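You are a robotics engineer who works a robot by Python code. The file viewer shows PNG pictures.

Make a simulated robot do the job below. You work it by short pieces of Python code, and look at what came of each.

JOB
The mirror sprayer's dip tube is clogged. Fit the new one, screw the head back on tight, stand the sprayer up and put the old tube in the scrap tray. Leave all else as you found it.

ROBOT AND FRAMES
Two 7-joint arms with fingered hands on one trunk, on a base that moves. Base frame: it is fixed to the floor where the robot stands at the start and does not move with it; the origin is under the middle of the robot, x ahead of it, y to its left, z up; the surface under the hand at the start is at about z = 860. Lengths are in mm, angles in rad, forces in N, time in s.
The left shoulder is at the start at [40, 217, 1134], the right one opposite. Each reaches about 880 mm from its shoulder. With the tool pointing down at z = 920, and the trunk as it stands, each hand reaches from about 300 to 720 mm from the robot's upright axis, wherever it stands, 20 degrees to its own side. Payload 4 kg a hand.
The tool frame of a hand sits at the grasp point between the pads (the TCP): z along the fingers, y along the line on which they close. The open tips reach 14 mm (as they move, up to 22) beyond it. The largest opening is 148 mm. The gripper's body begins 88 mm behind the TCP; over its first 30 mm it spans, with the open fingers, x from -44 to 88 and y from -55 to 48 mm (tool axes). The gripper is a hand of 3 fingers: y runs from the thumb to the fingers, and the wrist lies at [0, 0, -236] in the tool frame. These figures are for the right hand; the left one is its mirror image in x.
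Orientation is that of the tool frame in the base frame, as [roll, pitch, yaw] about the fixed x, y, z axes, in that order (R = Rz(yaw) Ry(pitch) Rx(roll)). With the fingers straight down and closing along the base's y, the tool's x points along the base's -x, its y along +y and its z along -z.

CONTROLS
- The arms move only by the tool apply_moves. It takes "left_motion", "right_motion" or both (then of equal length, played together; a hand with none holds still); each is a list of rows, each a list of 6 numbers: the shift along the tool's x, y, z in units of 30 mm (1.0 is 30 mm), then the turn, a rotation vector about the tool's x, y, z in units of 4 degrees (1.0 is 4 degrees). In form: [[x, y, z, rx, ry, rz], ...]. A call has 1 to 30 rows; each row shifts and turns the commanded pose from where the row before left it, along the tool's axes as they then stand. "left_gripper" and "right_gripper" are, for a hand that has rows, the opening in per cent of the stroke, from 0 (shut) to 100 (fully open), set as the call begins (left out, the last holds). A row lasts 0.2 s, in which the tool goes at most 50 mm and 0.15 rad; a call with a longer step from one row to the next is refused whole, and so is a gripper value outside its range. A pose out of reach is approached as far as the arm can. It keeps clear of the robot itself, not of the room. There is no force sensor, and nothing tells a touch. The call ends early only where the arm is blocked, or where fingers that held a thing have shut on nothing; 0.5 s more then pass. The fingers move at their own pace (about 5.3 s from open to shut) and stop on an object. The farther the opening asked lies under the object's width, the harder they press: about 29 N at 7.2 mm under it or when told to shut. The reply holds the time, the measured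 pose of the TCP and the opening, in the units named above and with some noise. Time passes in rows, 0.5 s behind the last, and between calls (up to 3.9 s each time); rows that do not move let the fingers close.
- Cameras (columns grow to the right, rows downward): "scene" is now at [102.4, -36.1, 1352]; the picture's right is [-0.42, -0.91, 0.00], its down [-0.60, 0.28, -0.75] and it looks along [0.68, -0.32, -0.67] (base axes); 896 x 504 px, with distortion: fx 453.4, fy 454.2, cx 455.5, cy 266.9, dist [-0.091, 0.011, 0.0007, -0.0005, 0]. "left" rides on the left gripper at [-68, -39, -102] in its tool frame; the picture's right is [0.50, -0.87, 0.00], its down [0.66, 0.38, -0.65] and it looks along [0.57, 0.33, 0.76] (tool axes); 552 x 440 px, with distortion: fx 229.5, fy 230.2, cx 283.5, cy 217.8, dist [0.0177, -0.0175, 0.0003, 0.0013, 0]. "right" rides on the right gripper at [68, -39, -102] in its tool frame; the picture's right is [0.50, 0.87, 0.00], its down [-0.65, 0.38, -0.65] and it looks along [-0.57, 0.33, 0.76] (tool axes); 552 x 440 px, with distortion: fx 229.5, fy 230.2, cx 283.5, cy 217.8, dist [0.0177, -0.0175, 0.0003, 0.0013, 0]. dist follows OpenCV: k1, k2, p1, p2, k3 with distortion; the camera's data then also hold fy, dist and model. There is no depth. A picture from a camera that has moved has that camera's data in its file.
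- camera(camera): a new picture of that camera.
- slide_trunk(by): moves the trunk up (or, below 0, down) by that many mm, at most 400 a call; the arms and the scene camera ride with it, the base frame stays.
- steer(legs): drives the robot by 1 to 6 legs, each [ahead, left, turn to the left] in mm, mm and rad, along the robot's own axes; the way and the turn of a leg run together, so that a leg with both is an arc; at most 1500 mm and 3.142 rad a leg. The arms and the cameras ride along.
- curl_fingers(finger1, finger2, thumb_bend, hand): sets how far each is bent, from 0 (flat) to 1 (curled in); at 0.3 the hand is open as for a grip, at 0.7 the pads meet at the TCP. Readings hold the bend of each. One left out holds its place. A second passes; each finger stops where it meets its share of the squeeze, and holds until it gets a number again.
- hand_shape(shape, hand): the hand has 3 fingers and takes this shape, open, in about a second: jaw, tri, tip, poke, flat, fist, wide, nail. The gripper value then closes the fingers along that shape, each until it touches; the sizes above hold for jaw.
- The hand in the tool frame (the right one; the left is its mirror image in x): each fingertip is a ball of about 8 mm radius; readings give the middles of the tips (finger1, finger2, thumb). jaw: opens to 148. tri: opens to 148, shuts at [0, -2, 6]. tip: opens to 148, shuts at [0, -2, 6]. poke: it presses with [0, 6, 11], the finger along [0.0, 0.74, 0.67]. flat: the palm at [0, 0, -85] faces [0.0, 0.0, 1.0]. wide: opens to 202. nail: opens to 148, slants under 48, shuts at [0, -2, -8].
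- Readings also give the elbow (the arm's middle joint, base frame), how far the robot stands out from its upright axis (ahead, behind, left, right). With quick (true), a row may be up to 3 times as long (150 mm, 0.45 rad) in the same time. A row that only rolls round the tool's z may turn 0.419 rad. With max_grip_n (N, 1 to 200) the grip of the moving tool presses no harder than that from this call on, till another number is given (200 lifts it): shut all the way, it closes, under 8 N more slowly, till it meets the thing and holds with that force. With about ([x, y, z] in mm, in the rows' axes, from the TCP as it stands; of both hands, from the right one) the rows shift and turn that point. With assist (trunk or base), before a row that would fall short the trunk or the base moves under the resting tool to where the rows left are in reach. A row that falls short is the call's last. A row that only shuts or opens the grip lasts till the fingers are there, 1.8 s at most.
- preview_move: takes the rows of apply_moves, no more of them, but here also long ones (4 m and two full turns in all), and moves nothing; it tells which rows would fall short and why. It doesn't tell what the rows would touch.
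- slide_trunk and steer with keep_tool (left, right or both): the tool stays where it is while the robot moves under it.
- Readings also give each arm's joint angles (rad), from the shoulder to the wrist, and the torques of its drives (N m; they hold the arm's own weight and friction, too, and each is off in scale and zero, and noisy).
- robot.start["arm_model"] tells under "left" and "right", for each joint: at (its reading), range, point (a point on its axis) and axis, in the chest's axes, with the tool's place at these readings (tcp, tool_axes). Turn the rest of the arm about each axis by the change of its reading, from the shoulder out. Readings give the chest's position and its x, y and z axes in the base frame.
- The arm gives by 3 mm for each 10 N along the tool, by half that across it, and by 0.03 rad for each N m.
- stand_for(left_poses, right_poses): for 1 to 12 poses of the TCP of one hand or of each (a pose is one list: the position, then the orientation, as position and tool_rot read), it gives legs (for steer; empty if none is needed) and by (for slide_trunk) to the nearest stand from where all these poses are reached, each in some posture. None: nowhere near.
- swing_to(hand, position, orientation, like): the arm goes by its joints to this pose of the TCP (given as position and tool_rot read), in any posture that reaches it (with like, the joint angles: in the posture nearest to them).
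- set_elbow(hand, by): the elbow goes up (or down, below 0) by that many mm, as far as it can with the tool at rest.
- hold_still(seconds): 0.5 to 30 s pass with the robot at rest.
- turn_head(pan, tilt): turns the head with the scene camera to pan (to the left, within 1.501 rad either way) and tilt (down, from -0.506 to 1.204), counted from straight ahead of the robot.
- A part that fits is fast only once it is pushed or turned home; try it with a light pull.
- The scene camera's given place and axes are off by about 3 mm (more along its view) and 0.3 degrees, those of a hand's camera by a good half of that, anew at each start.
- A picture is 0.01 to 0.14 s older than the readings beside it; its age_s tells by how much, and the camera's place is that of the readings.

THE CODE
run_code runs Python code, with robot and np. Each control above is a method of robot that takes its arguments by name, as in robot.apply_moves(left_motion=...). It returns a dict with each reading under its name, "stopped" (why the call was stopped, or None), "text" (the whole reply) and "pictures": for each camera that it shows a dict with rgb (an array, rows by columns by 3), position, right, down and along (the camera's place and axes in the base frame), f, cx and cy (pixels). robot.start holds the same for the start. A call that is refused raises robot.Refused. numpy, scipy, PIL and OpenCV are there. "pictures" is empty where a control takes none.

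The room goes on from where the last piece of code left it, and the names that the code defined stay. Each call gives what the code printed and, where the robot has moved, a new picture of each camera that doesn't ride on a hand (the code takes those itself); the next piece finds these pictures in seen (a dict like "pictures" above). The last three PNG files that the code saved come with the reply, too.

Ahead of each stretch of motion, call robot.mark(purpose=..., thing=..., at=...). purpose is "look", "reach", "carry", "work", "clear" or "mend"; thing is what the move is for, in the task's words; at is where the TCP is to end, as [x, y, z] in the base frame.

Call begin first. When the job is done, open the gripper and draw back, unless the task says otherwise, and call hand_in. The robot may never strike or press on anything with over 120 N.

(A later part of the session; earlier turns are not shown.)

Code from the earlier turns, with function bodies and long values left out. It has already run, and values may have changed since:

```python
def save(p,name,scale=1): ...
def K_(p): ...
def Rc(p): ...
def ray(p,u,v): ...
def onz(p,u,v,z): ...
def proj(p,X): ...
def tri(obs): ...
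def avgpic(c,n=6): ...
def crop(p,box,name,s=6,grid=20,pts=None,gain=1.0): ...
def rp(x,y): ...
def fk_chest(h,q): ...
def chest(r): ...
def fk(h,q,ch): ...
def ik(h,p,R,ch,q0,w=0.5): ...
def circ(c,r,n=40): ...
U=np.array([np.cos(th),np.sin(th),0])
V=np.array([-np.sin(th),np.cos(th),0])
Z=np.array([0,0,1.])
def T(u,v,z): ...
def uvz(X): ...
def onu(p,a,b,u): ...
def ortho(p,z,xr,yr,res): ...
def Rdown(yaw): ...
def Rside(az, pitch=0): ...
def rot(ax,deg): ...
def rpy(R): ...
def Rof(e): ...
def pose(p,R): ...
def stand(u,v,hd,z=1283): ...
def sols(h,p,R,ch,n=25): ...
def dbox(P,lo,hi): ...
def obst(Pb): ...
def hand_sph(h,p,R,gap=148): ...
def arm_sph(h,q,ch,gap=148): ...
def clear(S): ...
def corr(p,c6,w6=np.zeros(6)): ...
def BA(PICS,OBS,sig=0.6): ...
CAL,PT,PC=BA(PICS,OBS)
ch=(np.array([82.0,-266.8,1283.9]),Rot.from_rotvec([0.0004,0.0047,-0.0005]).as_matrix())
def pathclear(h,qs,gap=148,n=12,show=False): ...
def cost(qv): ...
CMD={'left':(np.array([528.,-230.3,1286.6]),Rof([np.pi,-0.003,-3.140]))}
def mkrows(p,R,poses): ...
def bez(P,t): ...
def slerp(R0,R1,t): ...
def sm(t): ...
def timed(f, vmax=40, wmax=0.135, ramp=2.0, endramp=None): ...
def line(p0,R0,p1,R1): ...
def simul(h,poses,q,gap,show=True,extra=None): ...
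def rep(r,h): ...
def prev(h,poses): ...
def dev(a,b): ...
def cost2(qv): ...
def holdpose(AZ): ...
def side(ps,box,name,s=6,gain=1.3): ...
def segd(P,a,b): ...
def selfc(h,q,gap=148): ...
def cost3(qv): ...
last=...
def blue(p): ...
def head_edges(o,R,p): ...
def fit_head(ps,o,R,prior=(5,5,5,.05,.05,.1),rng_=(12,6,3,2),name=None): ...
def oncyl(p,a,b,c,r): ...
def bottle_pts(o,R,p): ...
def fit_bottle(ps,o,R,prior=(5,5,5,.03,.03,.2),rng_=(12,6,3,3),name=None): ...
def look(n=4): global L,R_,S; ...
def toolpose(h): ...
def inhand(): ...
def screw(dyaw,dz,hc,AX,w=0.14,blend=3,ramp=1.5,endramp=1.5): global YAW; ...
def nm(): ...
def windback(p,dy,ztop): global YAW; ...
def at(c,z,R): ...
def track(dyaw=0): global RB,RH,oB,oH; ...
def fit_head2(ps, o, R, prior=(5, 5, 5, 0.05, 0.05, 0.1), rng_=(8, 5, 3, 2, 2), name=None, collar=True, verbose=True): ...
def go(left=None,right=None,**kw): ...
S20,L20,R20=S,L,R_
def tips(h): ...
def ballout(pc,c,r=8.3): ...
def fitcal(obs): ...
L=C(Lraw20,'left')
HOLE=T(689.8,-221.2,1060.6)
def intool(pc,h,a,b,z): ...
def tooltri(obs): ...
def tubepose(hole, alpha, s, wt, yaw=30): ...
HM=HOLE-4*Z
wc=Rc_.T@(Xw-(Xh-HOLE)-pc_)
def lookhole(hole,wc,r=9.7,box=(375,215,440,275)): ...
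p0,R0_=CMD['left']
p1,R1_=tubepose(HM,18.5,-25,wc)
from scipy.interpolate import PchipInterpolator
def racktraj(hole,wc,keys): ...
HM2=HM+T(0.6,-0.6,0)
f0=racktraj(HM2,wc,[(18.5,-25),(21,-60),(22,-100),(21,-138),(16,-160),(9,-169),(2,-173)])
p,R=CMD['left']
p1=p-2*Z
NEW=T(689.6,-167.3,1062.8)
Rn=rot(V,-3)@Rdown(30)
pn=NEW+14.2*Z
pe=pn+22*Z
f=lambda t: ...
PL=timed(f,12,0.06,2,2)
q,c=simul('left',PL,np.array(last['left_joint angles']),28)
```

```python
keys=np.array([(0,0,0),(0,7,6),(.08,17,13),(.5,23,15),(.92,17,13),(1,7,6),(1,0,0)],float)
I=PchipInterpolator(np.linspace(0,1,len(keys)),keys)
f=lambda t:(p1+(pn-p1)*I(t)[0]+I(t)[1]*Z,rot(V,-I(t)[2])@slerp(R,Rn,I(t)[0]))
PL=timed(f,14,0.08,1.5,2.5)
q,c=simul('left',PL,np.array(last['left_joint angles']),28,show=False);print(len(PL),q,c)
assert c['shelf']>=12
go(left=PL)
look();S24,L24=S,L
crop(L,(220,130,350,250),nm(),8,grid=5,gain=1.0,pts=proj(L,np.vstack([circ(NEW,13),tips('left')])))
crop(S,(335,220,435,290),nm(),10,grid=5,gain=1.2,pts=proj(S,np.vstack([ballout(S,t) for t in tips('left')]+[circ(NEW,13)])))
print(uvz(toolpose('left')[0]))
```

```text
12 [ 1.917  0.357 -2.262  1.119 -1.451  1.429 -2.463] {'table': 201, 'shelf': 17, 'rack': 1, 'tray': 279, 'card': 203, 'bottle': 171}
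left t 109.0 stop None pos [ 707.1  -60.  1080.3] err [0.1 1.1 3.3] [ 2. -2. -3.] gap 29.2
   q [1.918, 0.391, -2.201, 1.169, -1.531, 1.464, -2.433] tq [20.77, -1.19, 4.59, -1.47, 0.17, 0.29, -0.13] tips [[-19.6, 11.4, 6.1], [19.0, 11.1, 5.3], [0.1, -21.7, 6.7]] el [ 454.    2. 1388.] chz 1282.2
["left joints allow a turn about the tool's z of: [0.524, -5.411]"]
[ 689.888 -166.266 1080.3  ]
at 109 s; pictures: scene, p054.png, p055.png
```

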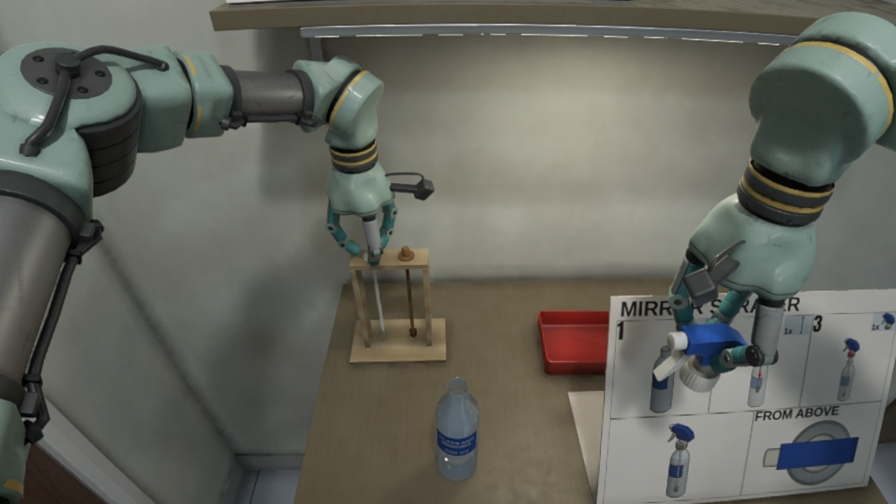

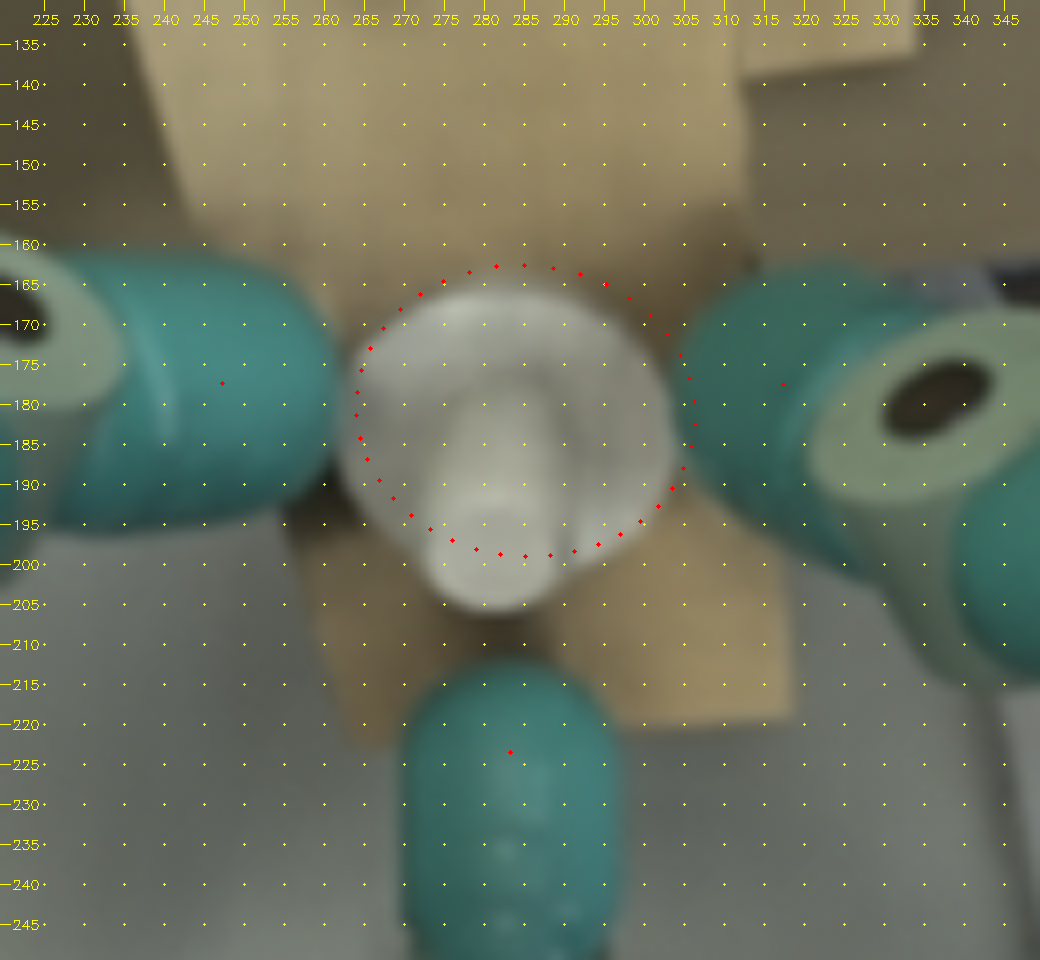

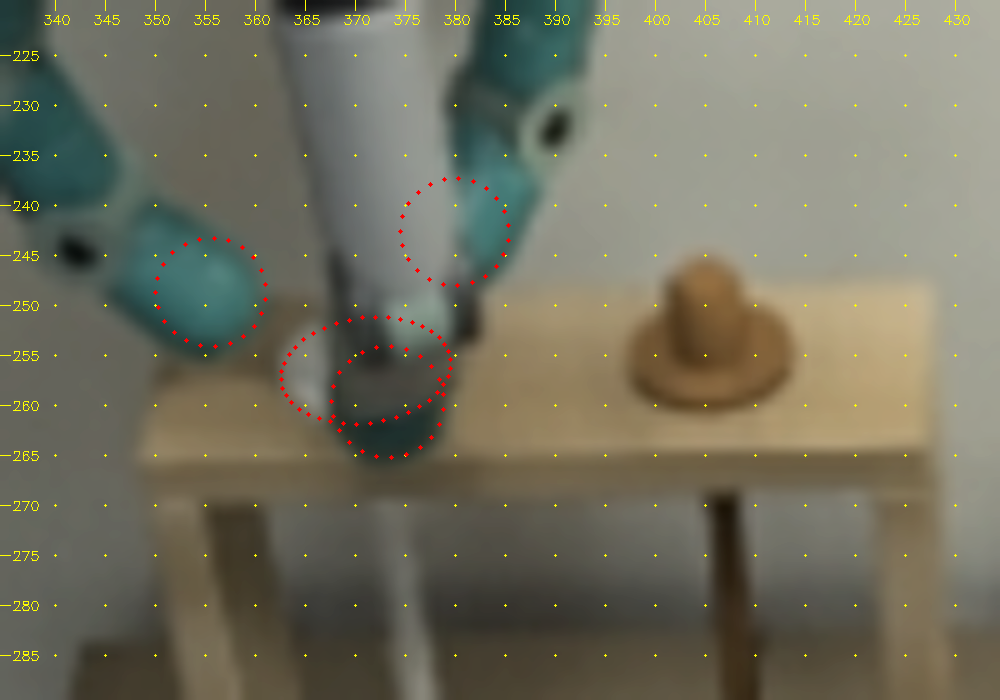

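```python
p,R=CMD['left'];pg=p+T(0.7,0,-0.7)
go(left=[(pg,R)]*7,lg=0,max_grip_n=12)
NECK=T(456.0,-293.2,1055.4)
robot.mark(purpose='carry',thing='new dip tube',at=[float(x) for x in NECK+18*Z])
GN=(pg,R)
HN=np.array([pg[0],pg[1],1056.6])-0.3*U
def pull(G,hole,a,s):
    Q=rot(V,-a);return hole+Q@(G[0]+s*Z-hole),Q@G[1]
keys=np.array([(0,0),(4,4),(10,11),(16,25),(19,45)],float);I=PchipInterpolator(np.linspace(0,1,len(keys)),keys)
PL=timed(lambda t:pull(GN,HN,*I(t)),14,0.06,2,1.5)
q,c=simul('left',PL,np.array(last['left_joint angles']),9,show=False);print(len(PL),q,c)
assert c['shelf']>=12 and 5<last['left_finger_gap']<13
go(left=PL)
look();S25,L25=S,L
crop(L,(220,70,350,250),nm(),6,grid=5,gain=1.1,pts=proj(L,circ(NEW-2.2*Z,9.7,24)))
crop(S,(335,190,435,350),nm(),7,grid=5,gain=1.3,pts=proj(S,circ(NEW-2.2*Z,9.7,24)))
```

```text
left t 111.5 stop None pos [ 706.7  -60.3 1079.9] err [-1.   0.7  3.6] [ 5. -3. -4.] gap 10.3
   q [1.916, 0.391, -2.201, 1.166, -1.531, 1.463, -2.435] tq [20.88, -0.7, 4.84, -1.71, 0.04, 0.2, -0.06] tips [[-12.1, 6.4, 5.7], [11.1, 7.2, 6.4], [-0.2, -11.7, 4.6]] el [ 454.   -3. 1387.] chz 1282.2
["left joints allow a turn about the tool's z of: [0.524, -5.411]"]
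8 [ 2.048  0.535 -2.175  1.643 -1.895  1.251 -1.892] {'table': 201, 'shelf': 19, 'rack': 0, 'tray': 328, 'card': 238, 'bottle': 184}
left t 113.6 stop None pos [ 687.3  -63.6 1119.5] err [0.5 0.5 1.6] [-1.  1.  1.] gap 10.2
   q [2.072, 0.543, -2.185, 1.667, -1.888, 1.248, -1.881] tq [18.94, -1.09, 5.48, -1.12, -0.17, 0.16, -0.09] tips [[-12.1, 6.4, 5.7], [11.1, 7.2, 6.4], [-0.2, -11.7, 4.6]] el [ 426.   55. 1427.] chz 1282.0
["left joints allow a turn about the tool's z of: [1.047, -5.411]"]
at 114 s; pictures: scene, p056.png, p057.png
```

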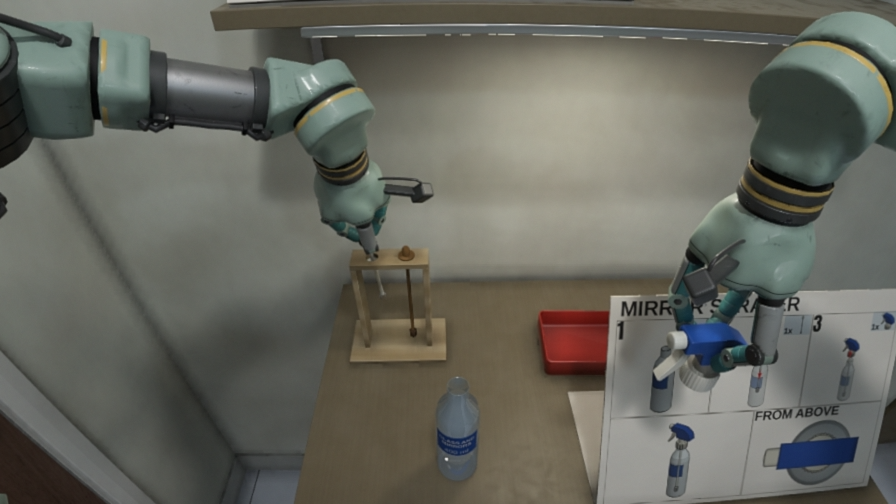

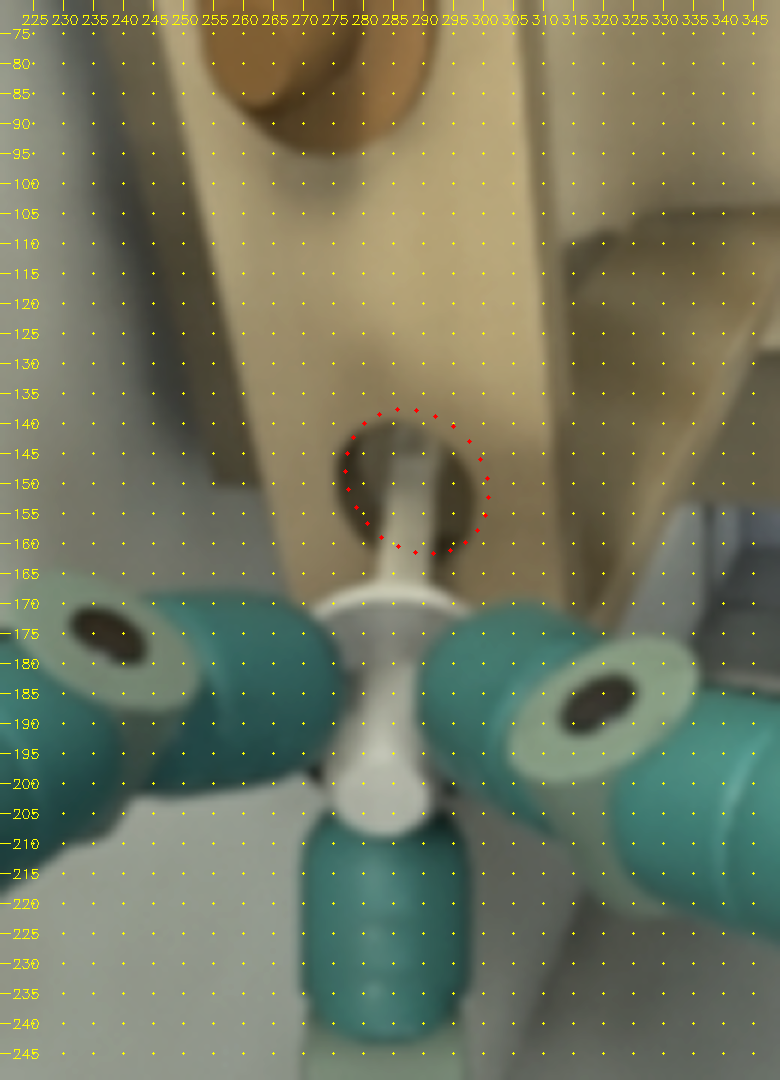

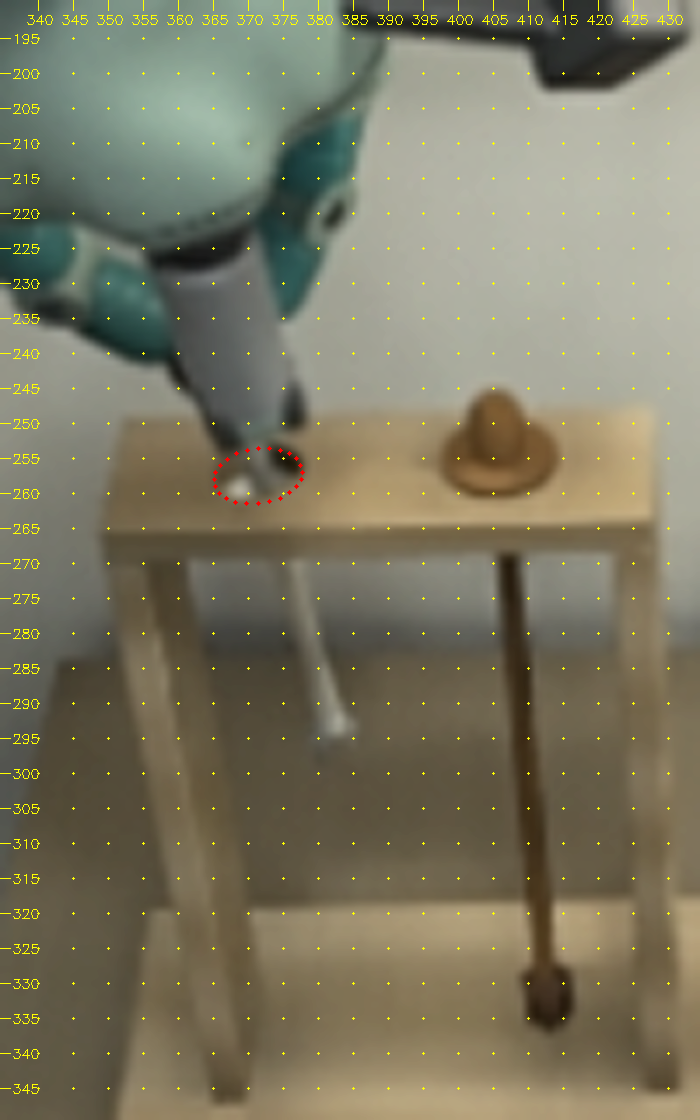

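```python
pm,Rm=toolpose('left');pc_,Rc_=CMD['left']
print(intool(S,'left',382.2,295,195.5),intool(L,'left',288.3,147,63),intool(L,'left',283,203,1))
wn=Rc_.T@(pm+Rm@intool(S,'left',382.2,295,195.5)-pc_);print(wn)
a=intool(L,'left',288.3,147,63);t0=intool(L,'left',283,203,1);ex=np.array([0.5,-0.866,0]);print('lateral from hand cam',(t0@ex)+((a-t0)@ex)*194.5/62,'from scene',wn@ex)
```

```text
[  2.971  -6.74  195.5  ] [-1.142 -4.189 63.   ] [2.181 1.814 1.   ]
[  3.     -5.769 194.19 ]
lateral from hand cam 10.61517757931331 from scene 6.496046762144351
at 114 s; pictures: none, as the robot has not moved
```

```python
wn=np.array([4.,-8,194.2]);HN=T(690.3,-167.6,1056.6)
p0,R0_=CMD['left'];p1,R1_=tubepose(HN,18,-30,wn)
PL=timed(line(p0,R0_,p1,R1_),20,0.06,2,3)
q,c=simul('left',PL,np.array(last['left_joint angles']),9,show=False);print(len(PL),q,c)
assert c['shelf']>=15
go(left=PL)
lookhole(HN+4*Z,wn,box=(340,225,405,290))
```

```text
8 [ 2.115  0.599 -1.934  1.663 -1.942  1.606 -2.081] {'table': 243, 'shelf': 29, 'rack': 46, 'tray': 354, 'card': 240, 'bottle': 185}
left t 115.5 stop None pos [ 655.6  -69.6 1214. ] err [-1.5 -0.6  1.2] [ 4. -4. -1.] gap 10.2
   q [2.26, 0.555, -2.143, 1.693, -1.761, 1.421, -2.016] tq [17.27, -2.46, 5.54, -2.45, -0.09, 0.13, -0.11] tips [[-12.1, 6.4, 5.7], [11.1, 7.2, 6.4], [-0.2, -11.7, 4.6]] el [ 392.   63. 1479.] chz 1283.3
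["left joints allow a turn about the tool's z of: [0.873, -5.585]"]
{'table': 339, 'shelf': 40, 'rack': 148, 'tray': 420, 'card': 280, 'bottle': 228}
at 116 s; pictures: scene, p058.png, p059.png
```

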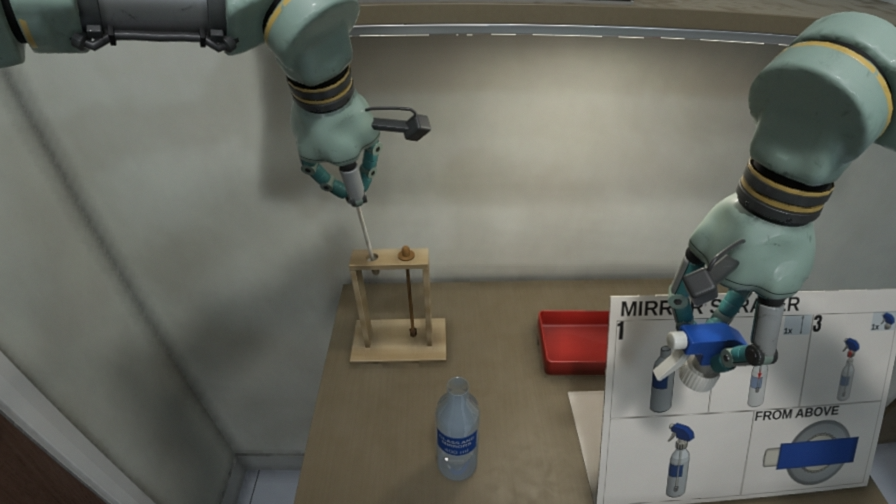

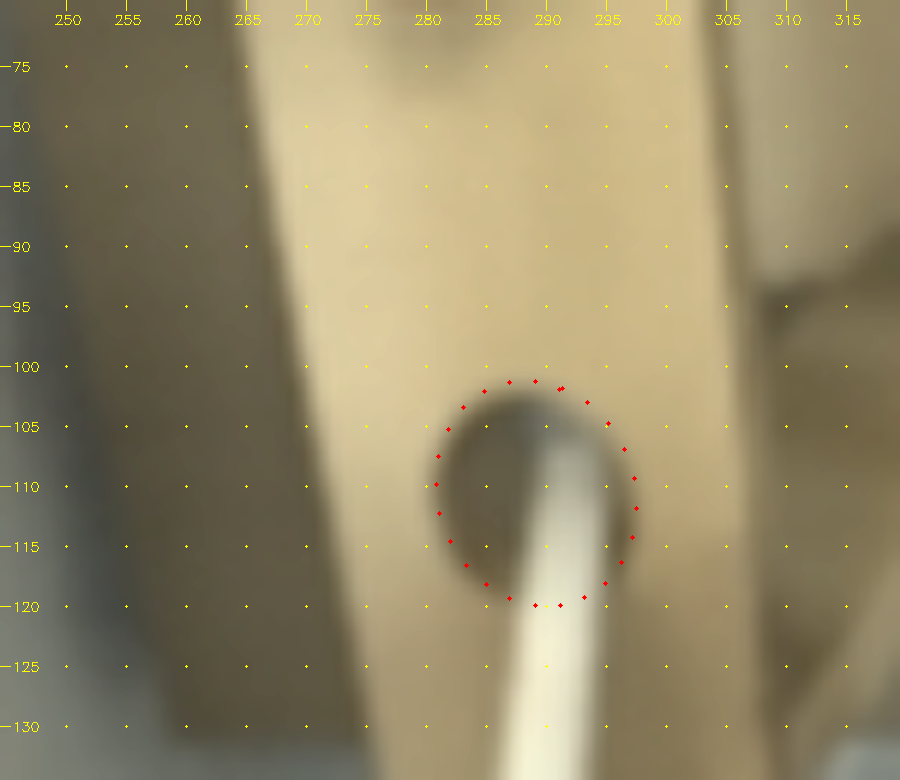

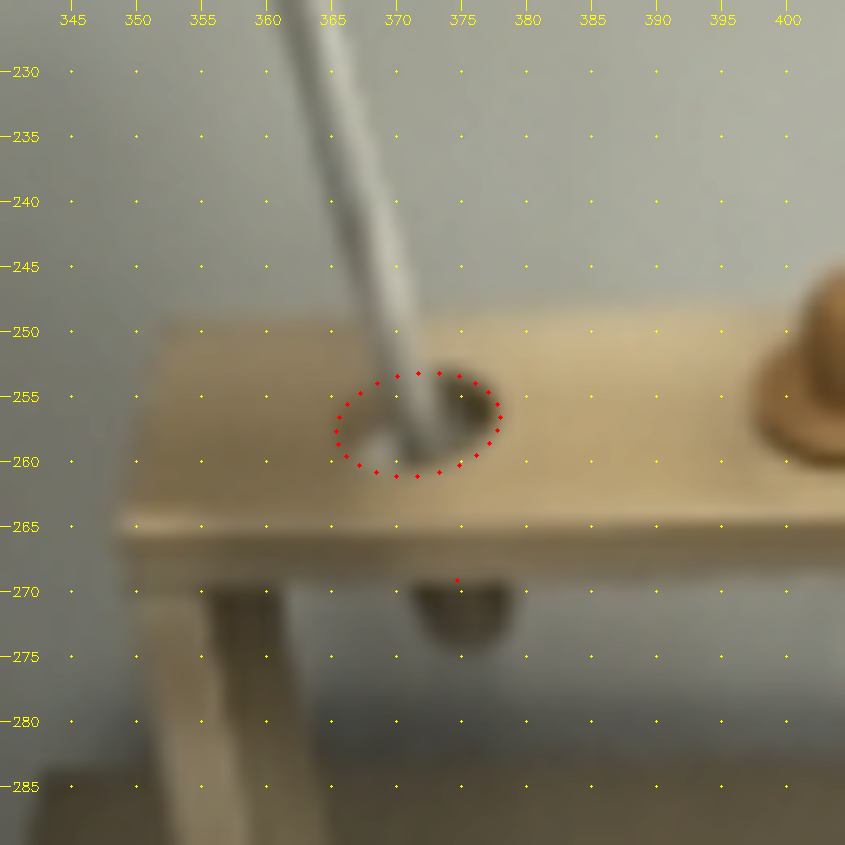

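```python
wn=np.array([4.6,-9.6,194.2])
p0,R0_=CMD['left'];pa,Ra=tubepose(HN+0.4*V,16.5,-20,wn);pb,Rb=tubepose(HN+0.4*V,16.5,-5,wn)
PL=timed(line(p0,R0_,pa,Ra),5,0.02,1,0)+timed(line(pa,Ra,pb,Rb),5,0.02,0,1)
go(left=PL)
lookhole(HN+4*Z,wn,box=(340,225,405,290))
```

```text
left t 117.4 stop None pos [ 653.6  -68.8 1238.9] err [-0.4  0.2  0.7] [ 4. -1.  0.] gap 10.2
   q [2.297, 0.539, -2.135, 1.641, -1.712, 1.48, -2.096] tq [17.13, -2.75, 5.5, -2.43, -0.11, 0.13, -0.11] tips [[-12.1, 6.4, 5.7], [11.1, 7.2, 6.4], [-0.2, -11.7, 4.6]] el [ 385.   59. 1490.] chz 1283.3
["left joints allow a turn about the tool's z of: [0.873, -5.585]"]
{'table': 364, 'shelf': 22, 'rack': 172, 'tray': 438, 'card': 296, 'bottle': 248}
at 117 s; pictures: scene, p060.png, p061.png
```

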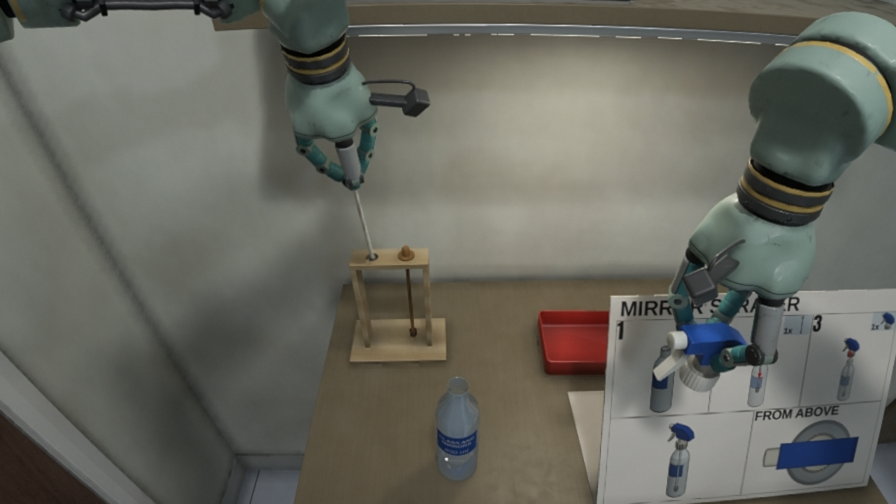

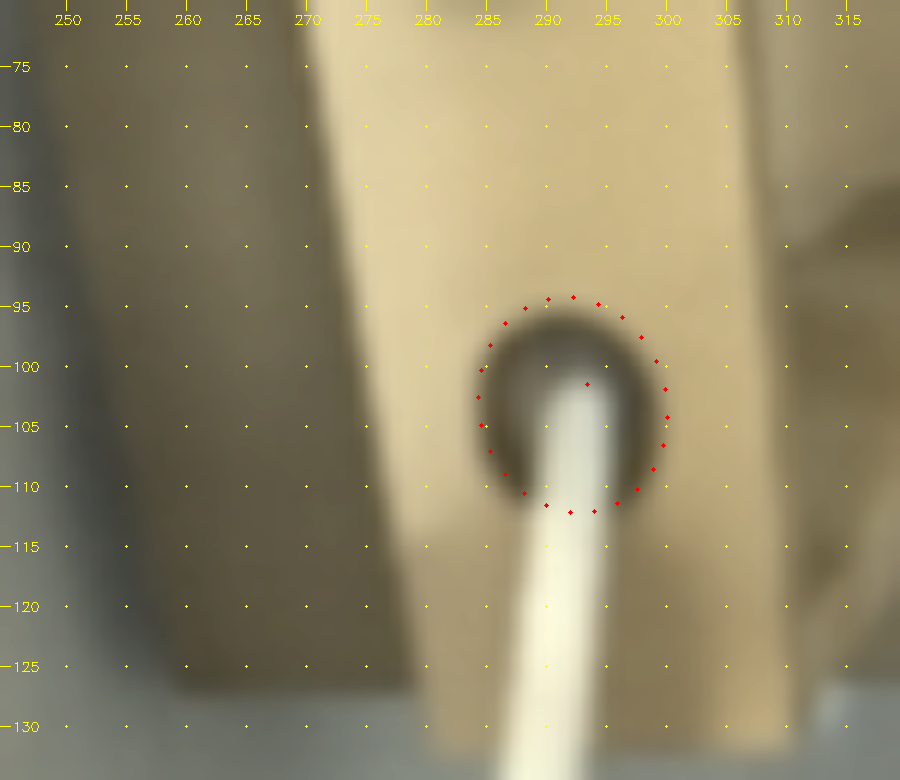

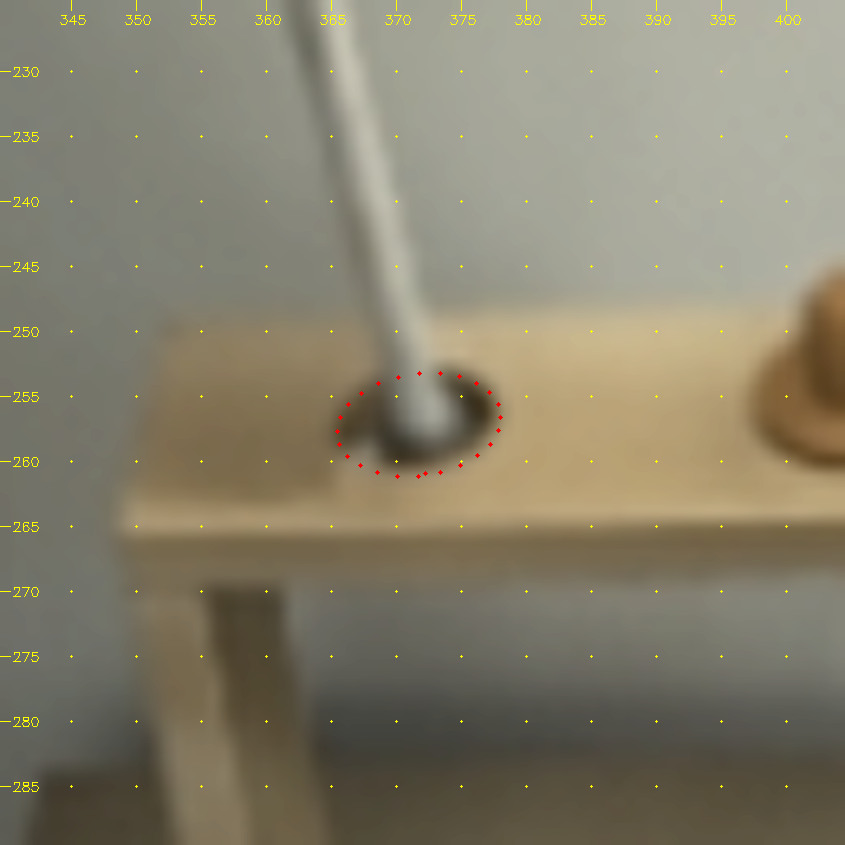

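```python
p0,R0_=CMD['left'];pa,Ra=tubepose(HN+0.4*V,17.5,26,wn)
wv=np.array([2.2,-5.3,194.5]);p1,R1_=tubepose(NECK,0,32,wv)
PL=timed(line(p0,R0_,pa,Ra),8,0.02,1,0)+timed(lambda t:(bez([pa,pa+T(-25,0,22),p1+T(40,30,14),p1],t),slerp(Ra,R1_,sm((t-.15)/.85))),24,0.05,3,4)
q,c=simul('left',PL,np.array(last['left_joint angles']),9,show=False,extra=[[*wn,12]]);print(len(PL),q,c)
print([uvz(p+R@wn).round().tolist() for p,R in PL])
assert c['shelf']>=15 and c['x_bottle']>12
go(left=PL)
lookhole(NECK,wv,r=13,box=(425,345,490,405))
```

```text
18 [ 2.281  0.328 -1.784  1.717 -1.517  1.842 -1.899] {'table': 363, 'shelf': 14, 'rack': 170, 'tray': 432, 'card': 234, 'bottle': 212, 'x_table': 183, 'x_shelf': 274, 'x_rack': -12, 'x_tray': 292, 'x_card': 183, 'x_bottle': 21}
[[691.0, -167.0, 1055.0], [689.0, -167.0, 1062.0], [687.0, -167.0, 1068.0], [685.0, -167.0, 1075.0], [682.0, -167.0, 1081.0], [679.0, -168.0, 1084.0], [670.0, -171.0, 1089.0], [653.0, -181.0, 1094.0], [628.0, -194.0, 1096.0], [602.0, -208.0, 1097.0], [576.0, -222.0, 1097.0], [550.0, -235.0, 1096.0], [524.0, -249.0, 1095.0], [497.0, -264.0, 1094.0], [475.0, -277.0, 1092.0], [461.0, -286.0, 1090.0], [453.0, -291.0, 1088.0], [451.0, -293.0, 1088.0]]
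Traceback (most recent call last):
  File "code67", line 7, in <module>
    assert c['shelf']>=15 and c['x_bottle']>12
           ^^^^^^^^^^^^^^^^^^^^^^^^^^^^^^^^^^^
AssertionError
at 117 s; pictures: none, as the robot has not moved
```

```python
pa,Ra=tubepose(HN+0.4*V,18.7,26,wn)
PL=timed(line(p0,R0_,pa,Ra),8,0.02,1,0)+timed(lambda t:(bez([pa,pa+T(-28,0,20),p1+T(40,30,14),p1],t),slerp(Ra,R1_,sm((t-.15)/.85))),24,0.05,3,4)
q,c=simul('left',PL,np.array(last['left_joint angles']),9,show=False,extra=[[*wn,12]]);print(len(PL),q,c)
assert c['shelf']>=15 and c['x_bottle']>12
go(left=PL)
lookhole(NECK,wv,r=13,box=(425,345,490,405))
```

```text
18 [ 2.271  0.33  -1.768  1.717 -1.533  1.857 -1.898] {'table': 363, 'shelf': 19, 'rack': 170, 'tray': 432, 'card': 234, 'bottle': 212, 'x_table': 183, 'x_shelf': 275, 'x_rack': -12, 'x_tray': 292, 'x_card': 183, 'x_bottle': 21}
left t 121.4 stop None pos [ 493.1 -221.1 1281.8] err [-1.8 -0.2 -0.2] [-0.  2.  2.] gap 10.2
   q [2.393, 0.307, -1.916, 1.735, -1.365, 1.714, -1.904] tq [14.72, 1.05, 4.8, -2.53, 0.14, 0.14, -0.01] tips [[-12.1, 6.4, 5.7], [11.1, 7.2, 6.4], [-0.2, -11.7, 4.6]] el [ 368.  -20. 1542.] chz 1283.6
["left joints allow a turn about the tool's z of: [1.047, -5.236]"]
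{'table': 411, 'shelf': 147, 'rack': 303, 'tray': 439, 'card': 239, 'bottle': 216}
at 121 s; pictures: scene, p062.png, p063.png
```

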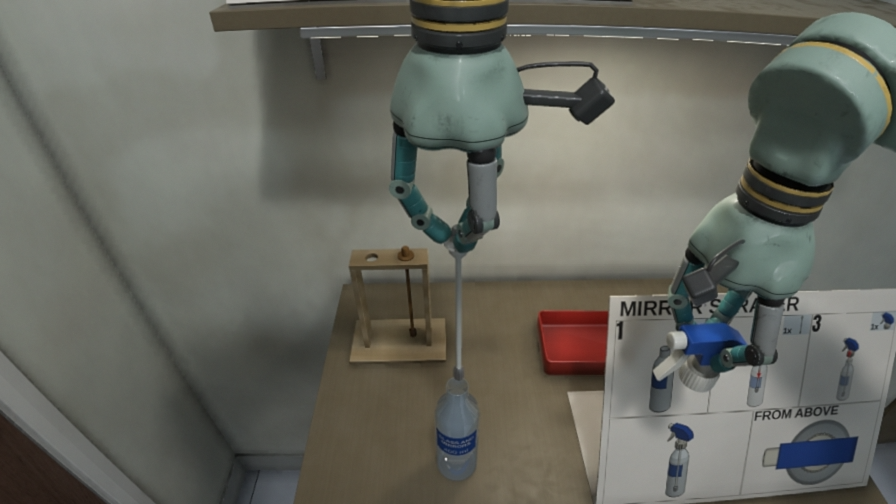

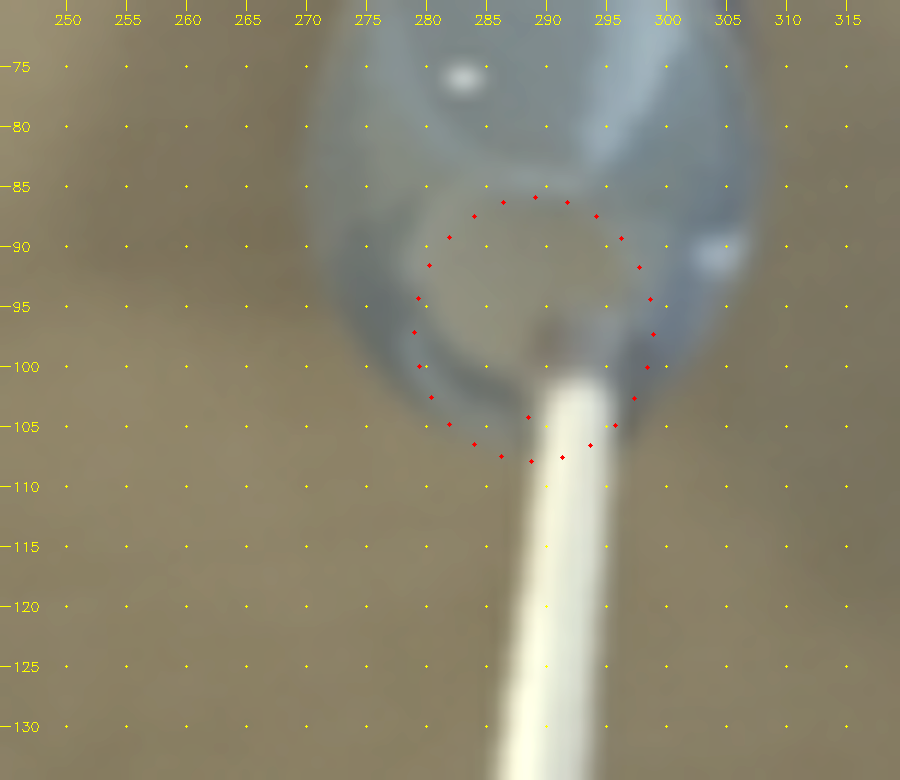

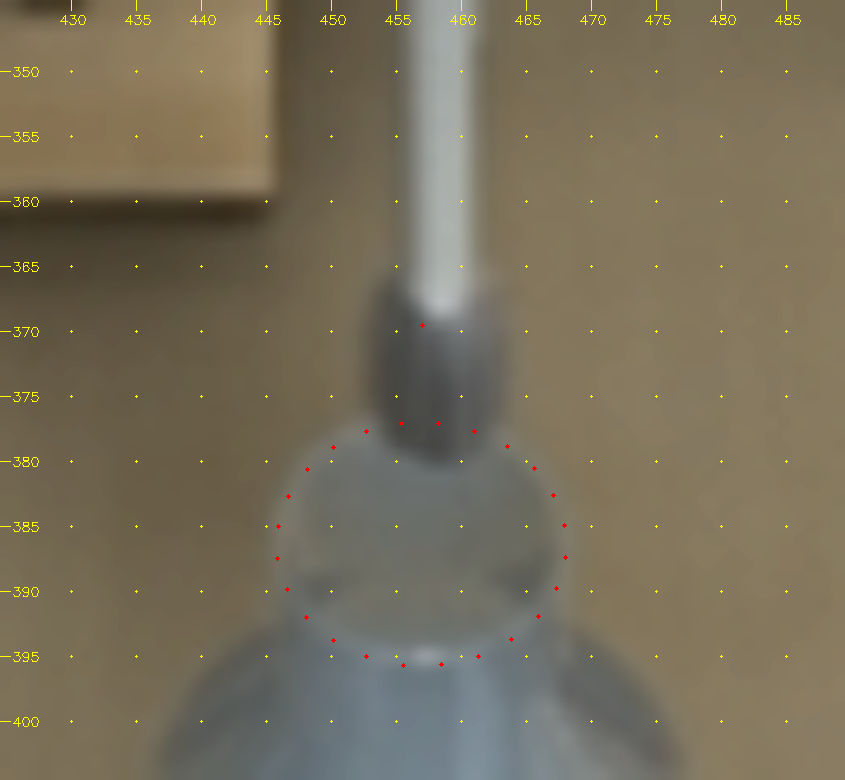

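```python
Xw,_=tooltri([(S,458.1,372.7),(L,293,102.3)])
Xh,_=tooltri([(S,456.8,386.2),(L,288.3,96.0)])
pc_,Rc_=CMD['left'];dN=(Xh-NECK)*[1,1,0]
wv=Rc_.T@(Xw-dN-pc_);wv[2]=195;print(wv)
pa,Ra=tubepose(NECK,0,22,wv);pb,Rb=tubepose(NECK,0,-20,wv)
PL=timed(line(pc_,Rc_,pa,Ra),5,0.012,1,1)+timed(line(pa,Ra,pb,Rb),9,0.02,1,1)
go(left=PL)
lookhole(NECK,wv,r=13,box=(425,355,490,420))
```

```text
pt [ 450.5 -294.6 1088.7] tool [  2.   -8.9 192.9] [0.4 0.4]
pt [ 457.  -293.7 1053.4] tool [  0.9  -3.5 228.4] [0.7 0.7]
[  3.744 -11.639 195.   ]
left t 123.8 stop None pos [ 493.3 -219.3 1233.3] err [-1.3  1.7  2.5] [-3.  1.  1.] gap 10.2
   q [2.32, 0.321, -1.927, 1.868, -1.438, 1.578, -1.737] tq [14.75, 0.68, 4.87, -2.56, 0.0, 0.17, -0.07] tips [[-12.1, 6.4, 5.7], [11.1, 7.2, 6.4], [-0.2, -11.7, 4.6]] el [ 388.  -22. 1520.] chz 1283.6
["left joints allow a turn about the tool's z of: [1.222, -5.061]"]
{'table': 359, 'shelf': 157, 'rack': 270, 'tray': 396, 'card': 213, 'bottle': 164}
at 124 s; pictures: scene, p064.png, p065.png
```

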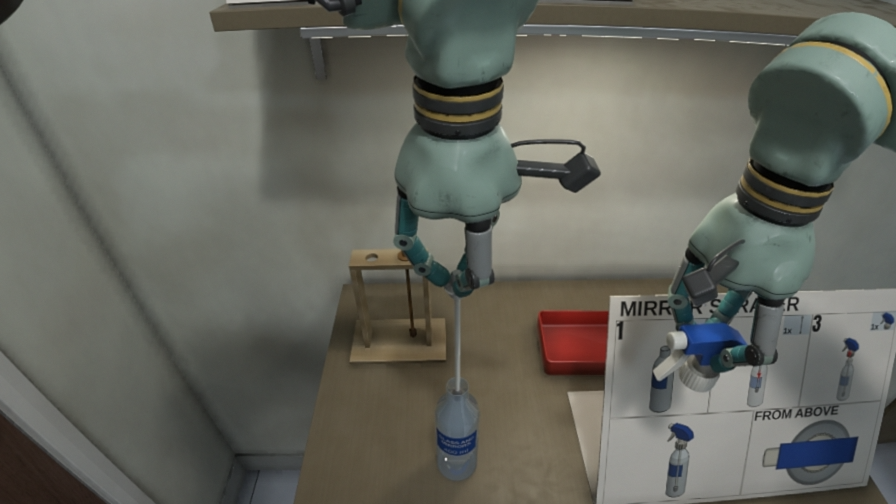

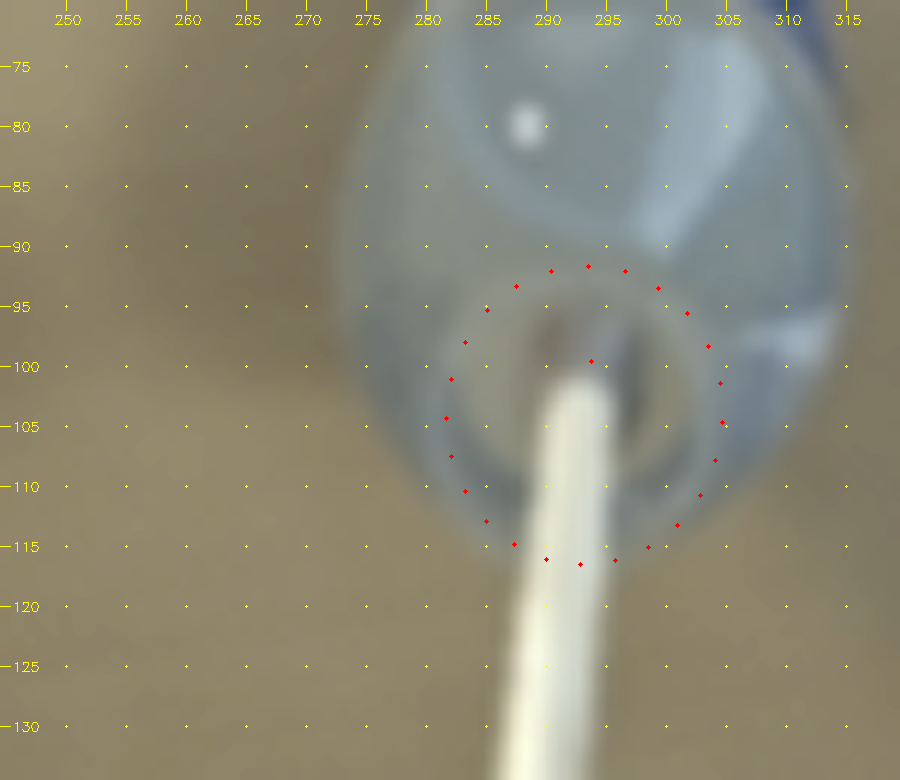

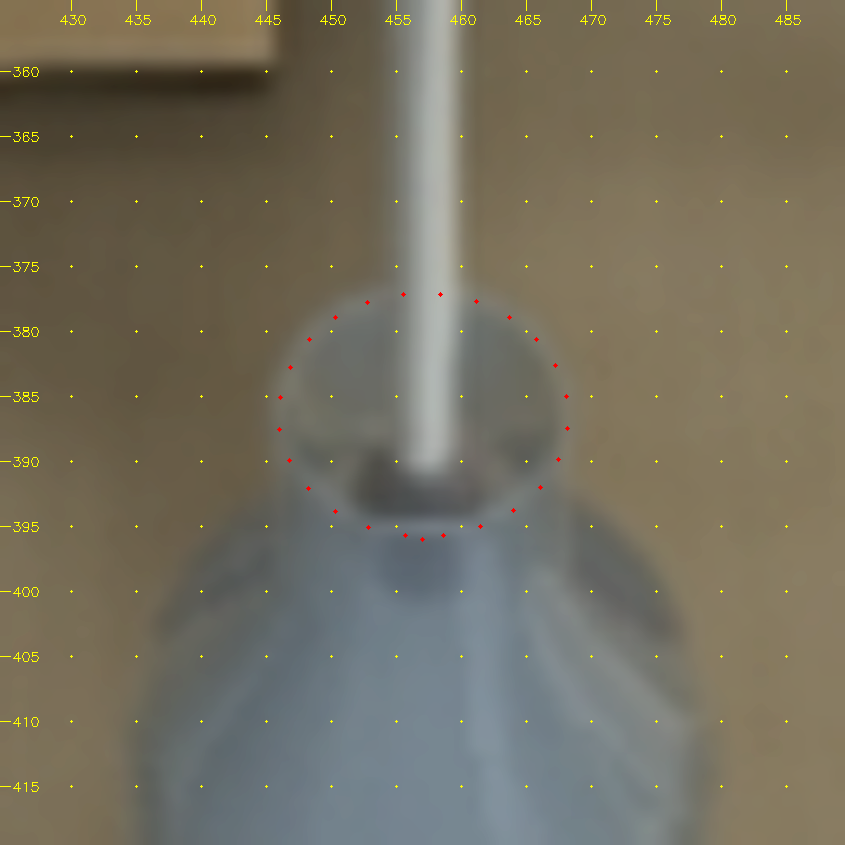

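```python
pc_,Rc_=CMD['left'];pe=T(455.5,-293.5,1080)
go(left=timed(line(pc_,Rc_,pe,Rc_),22,0.02,2,4))
look();S26,L26=S,L
crop(L,(235,75,335,215),nm(),8,grid=5,gain=1.2,pts=proj(L,np.vstack([circ(NECK,13.5)])))
crop(S,(415,350,500,490),nm(),8,grid=5,gain=1.4,pts=proj(S,np.vstack([circ(NECK,13.5)])))
print(uvz(toolpose('left')[0]))
```

```text
left t 126.1 stop None pos [ 493.6 -220.7 1081.7] err [-1.1  0.5  1.7] [-2.  2.  0.] gap 10.2
   q [2.063, 0.281, -2.059, 2.03, -1.691, 1.286, -1.391] tq [16.25, 0.68, 4.87, -0.57, -0.07, 0.11, 0.03] tips [[-12.1, 6.4, 5.7], [11.1, 7.2, 6.4], [-0.2, -11.7, 4.6]] el [ 441.  -43. 1442.] chz 1284.1
["left joints allow a turn about the tool's z of: [1.571, -4.538]"]
[ 454.537 -292.823 1081.7  ]
at 126 s; pictures: scene, p066.png, p067.png
```

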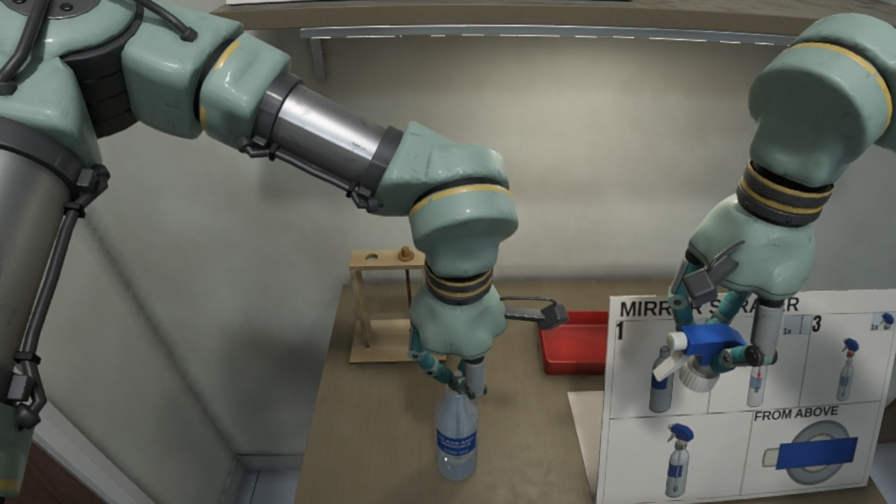

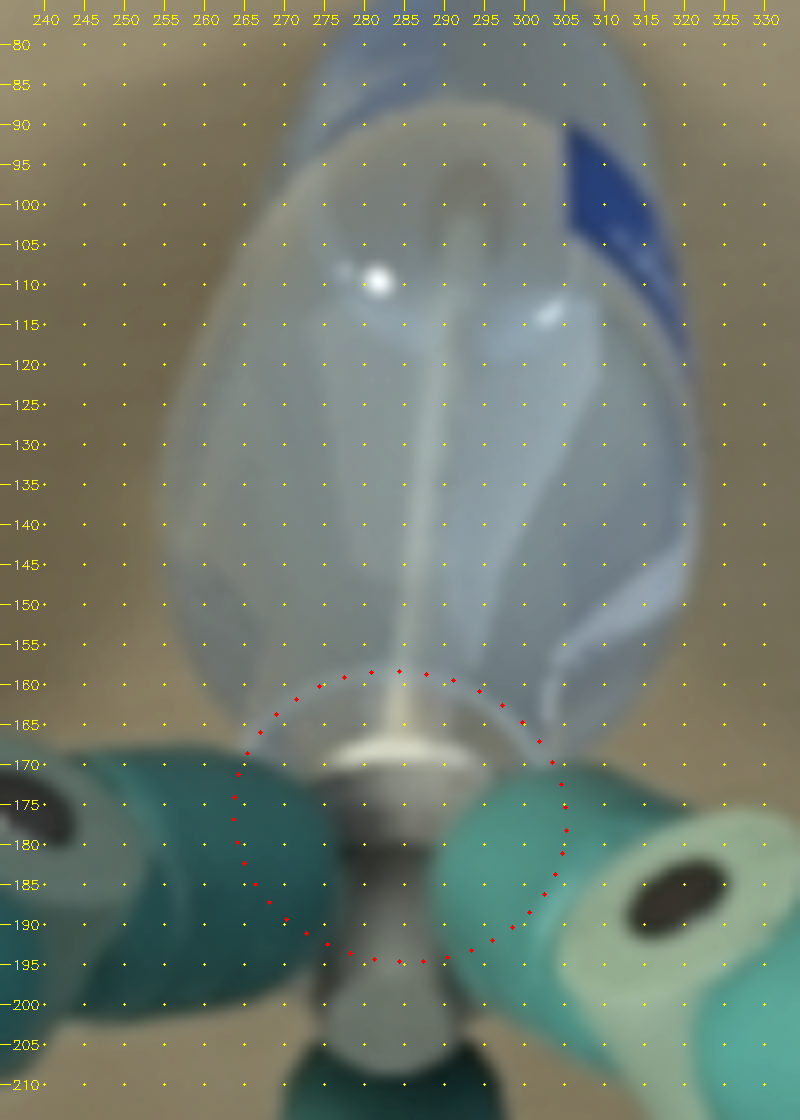

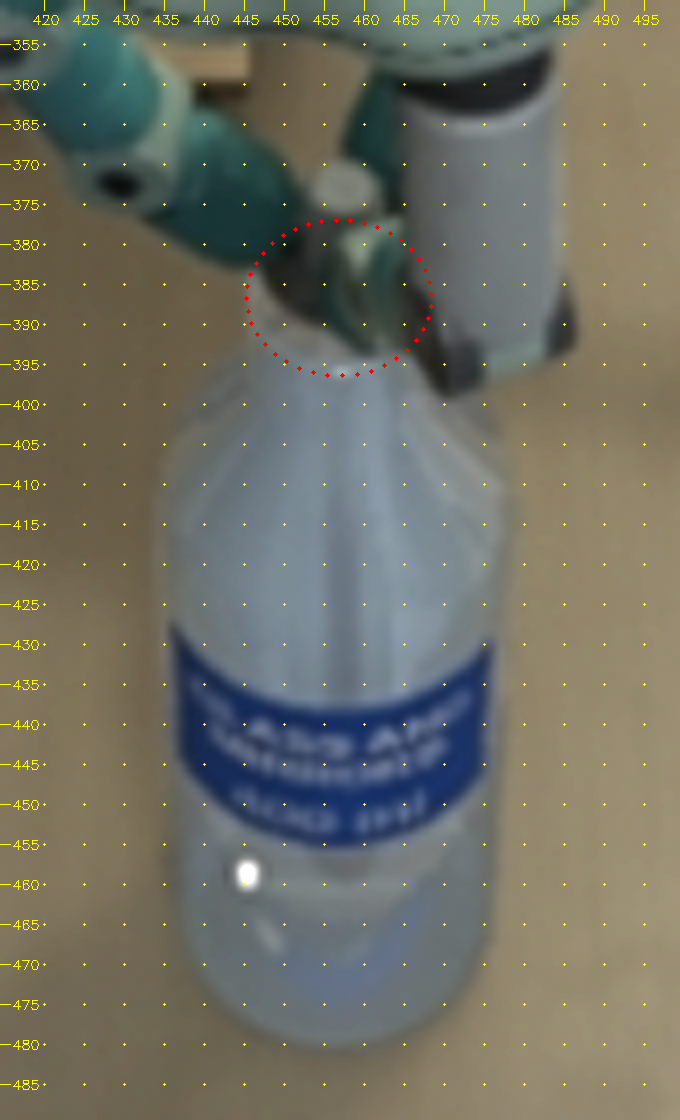

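```python
pc_,Rc_=CMD['left'];pe=T(456.2,-293.2,1071.8)
go(left=timed(line(pc_,Rc_,pe,Rc_),4,0.02,1,2))
look(2);La=L
robot.mark(purpose='clear',thing='new dip tube',at=[float(x) for x in pe+40*Z])
go(left=[CMD['left']],lg=24)
look();S27,L27=S,L
side([La,L],(235,75,335,215),nm(),8,gain=1.2)
side([S20,S],(415,350,500,490),nm(),8,gain=1.4)
```

```text
left t 127.2 stop None pos [ 493.3 -220.2 1074.2] err [-2.   0.6  2.4] [-2.  2.  0.] gap 10.2
   q [2.047, 0.279, -2.07, 2.032, -1.707, 1.276, -1.377] tq [16.04, 0.97, 5.06, -0.52, -0.08, 0.17, -0.02] tips [[-12.1, 6.4, 5.7], [11.1, 7.2, 6.4], [-0.2, -11.7, 4.6]] el [ 441.  -40. 1437.] chz 1284.1
["left joints allow a turn about the tool's z of: [1.571, -5.061]"]
left t 128.1 stop None pos [ 493.6 -220.3 1073.9] err [-1.7  0.5  2.1] [-2.  2.  0.] gap 37.3
   q [2.047, 0.279, -2.07, 2.032, -1.709, 1.276, -1.377] tq [16.78, 1.18, 4.96, -0.6, 0.03, 0.18, -0.04] tips [[-23.5, 13.2, 6.2], [22.5, 13.1, 6.5], [0.4, -26.0, 5.6]] el [ 441.  -40. 1437.] chz 1284.1
["left joints allow a turn about the tool's z of: [1.571, -5.061]"]
at 128 s; pictures: scene, p068.png, p069.png
```

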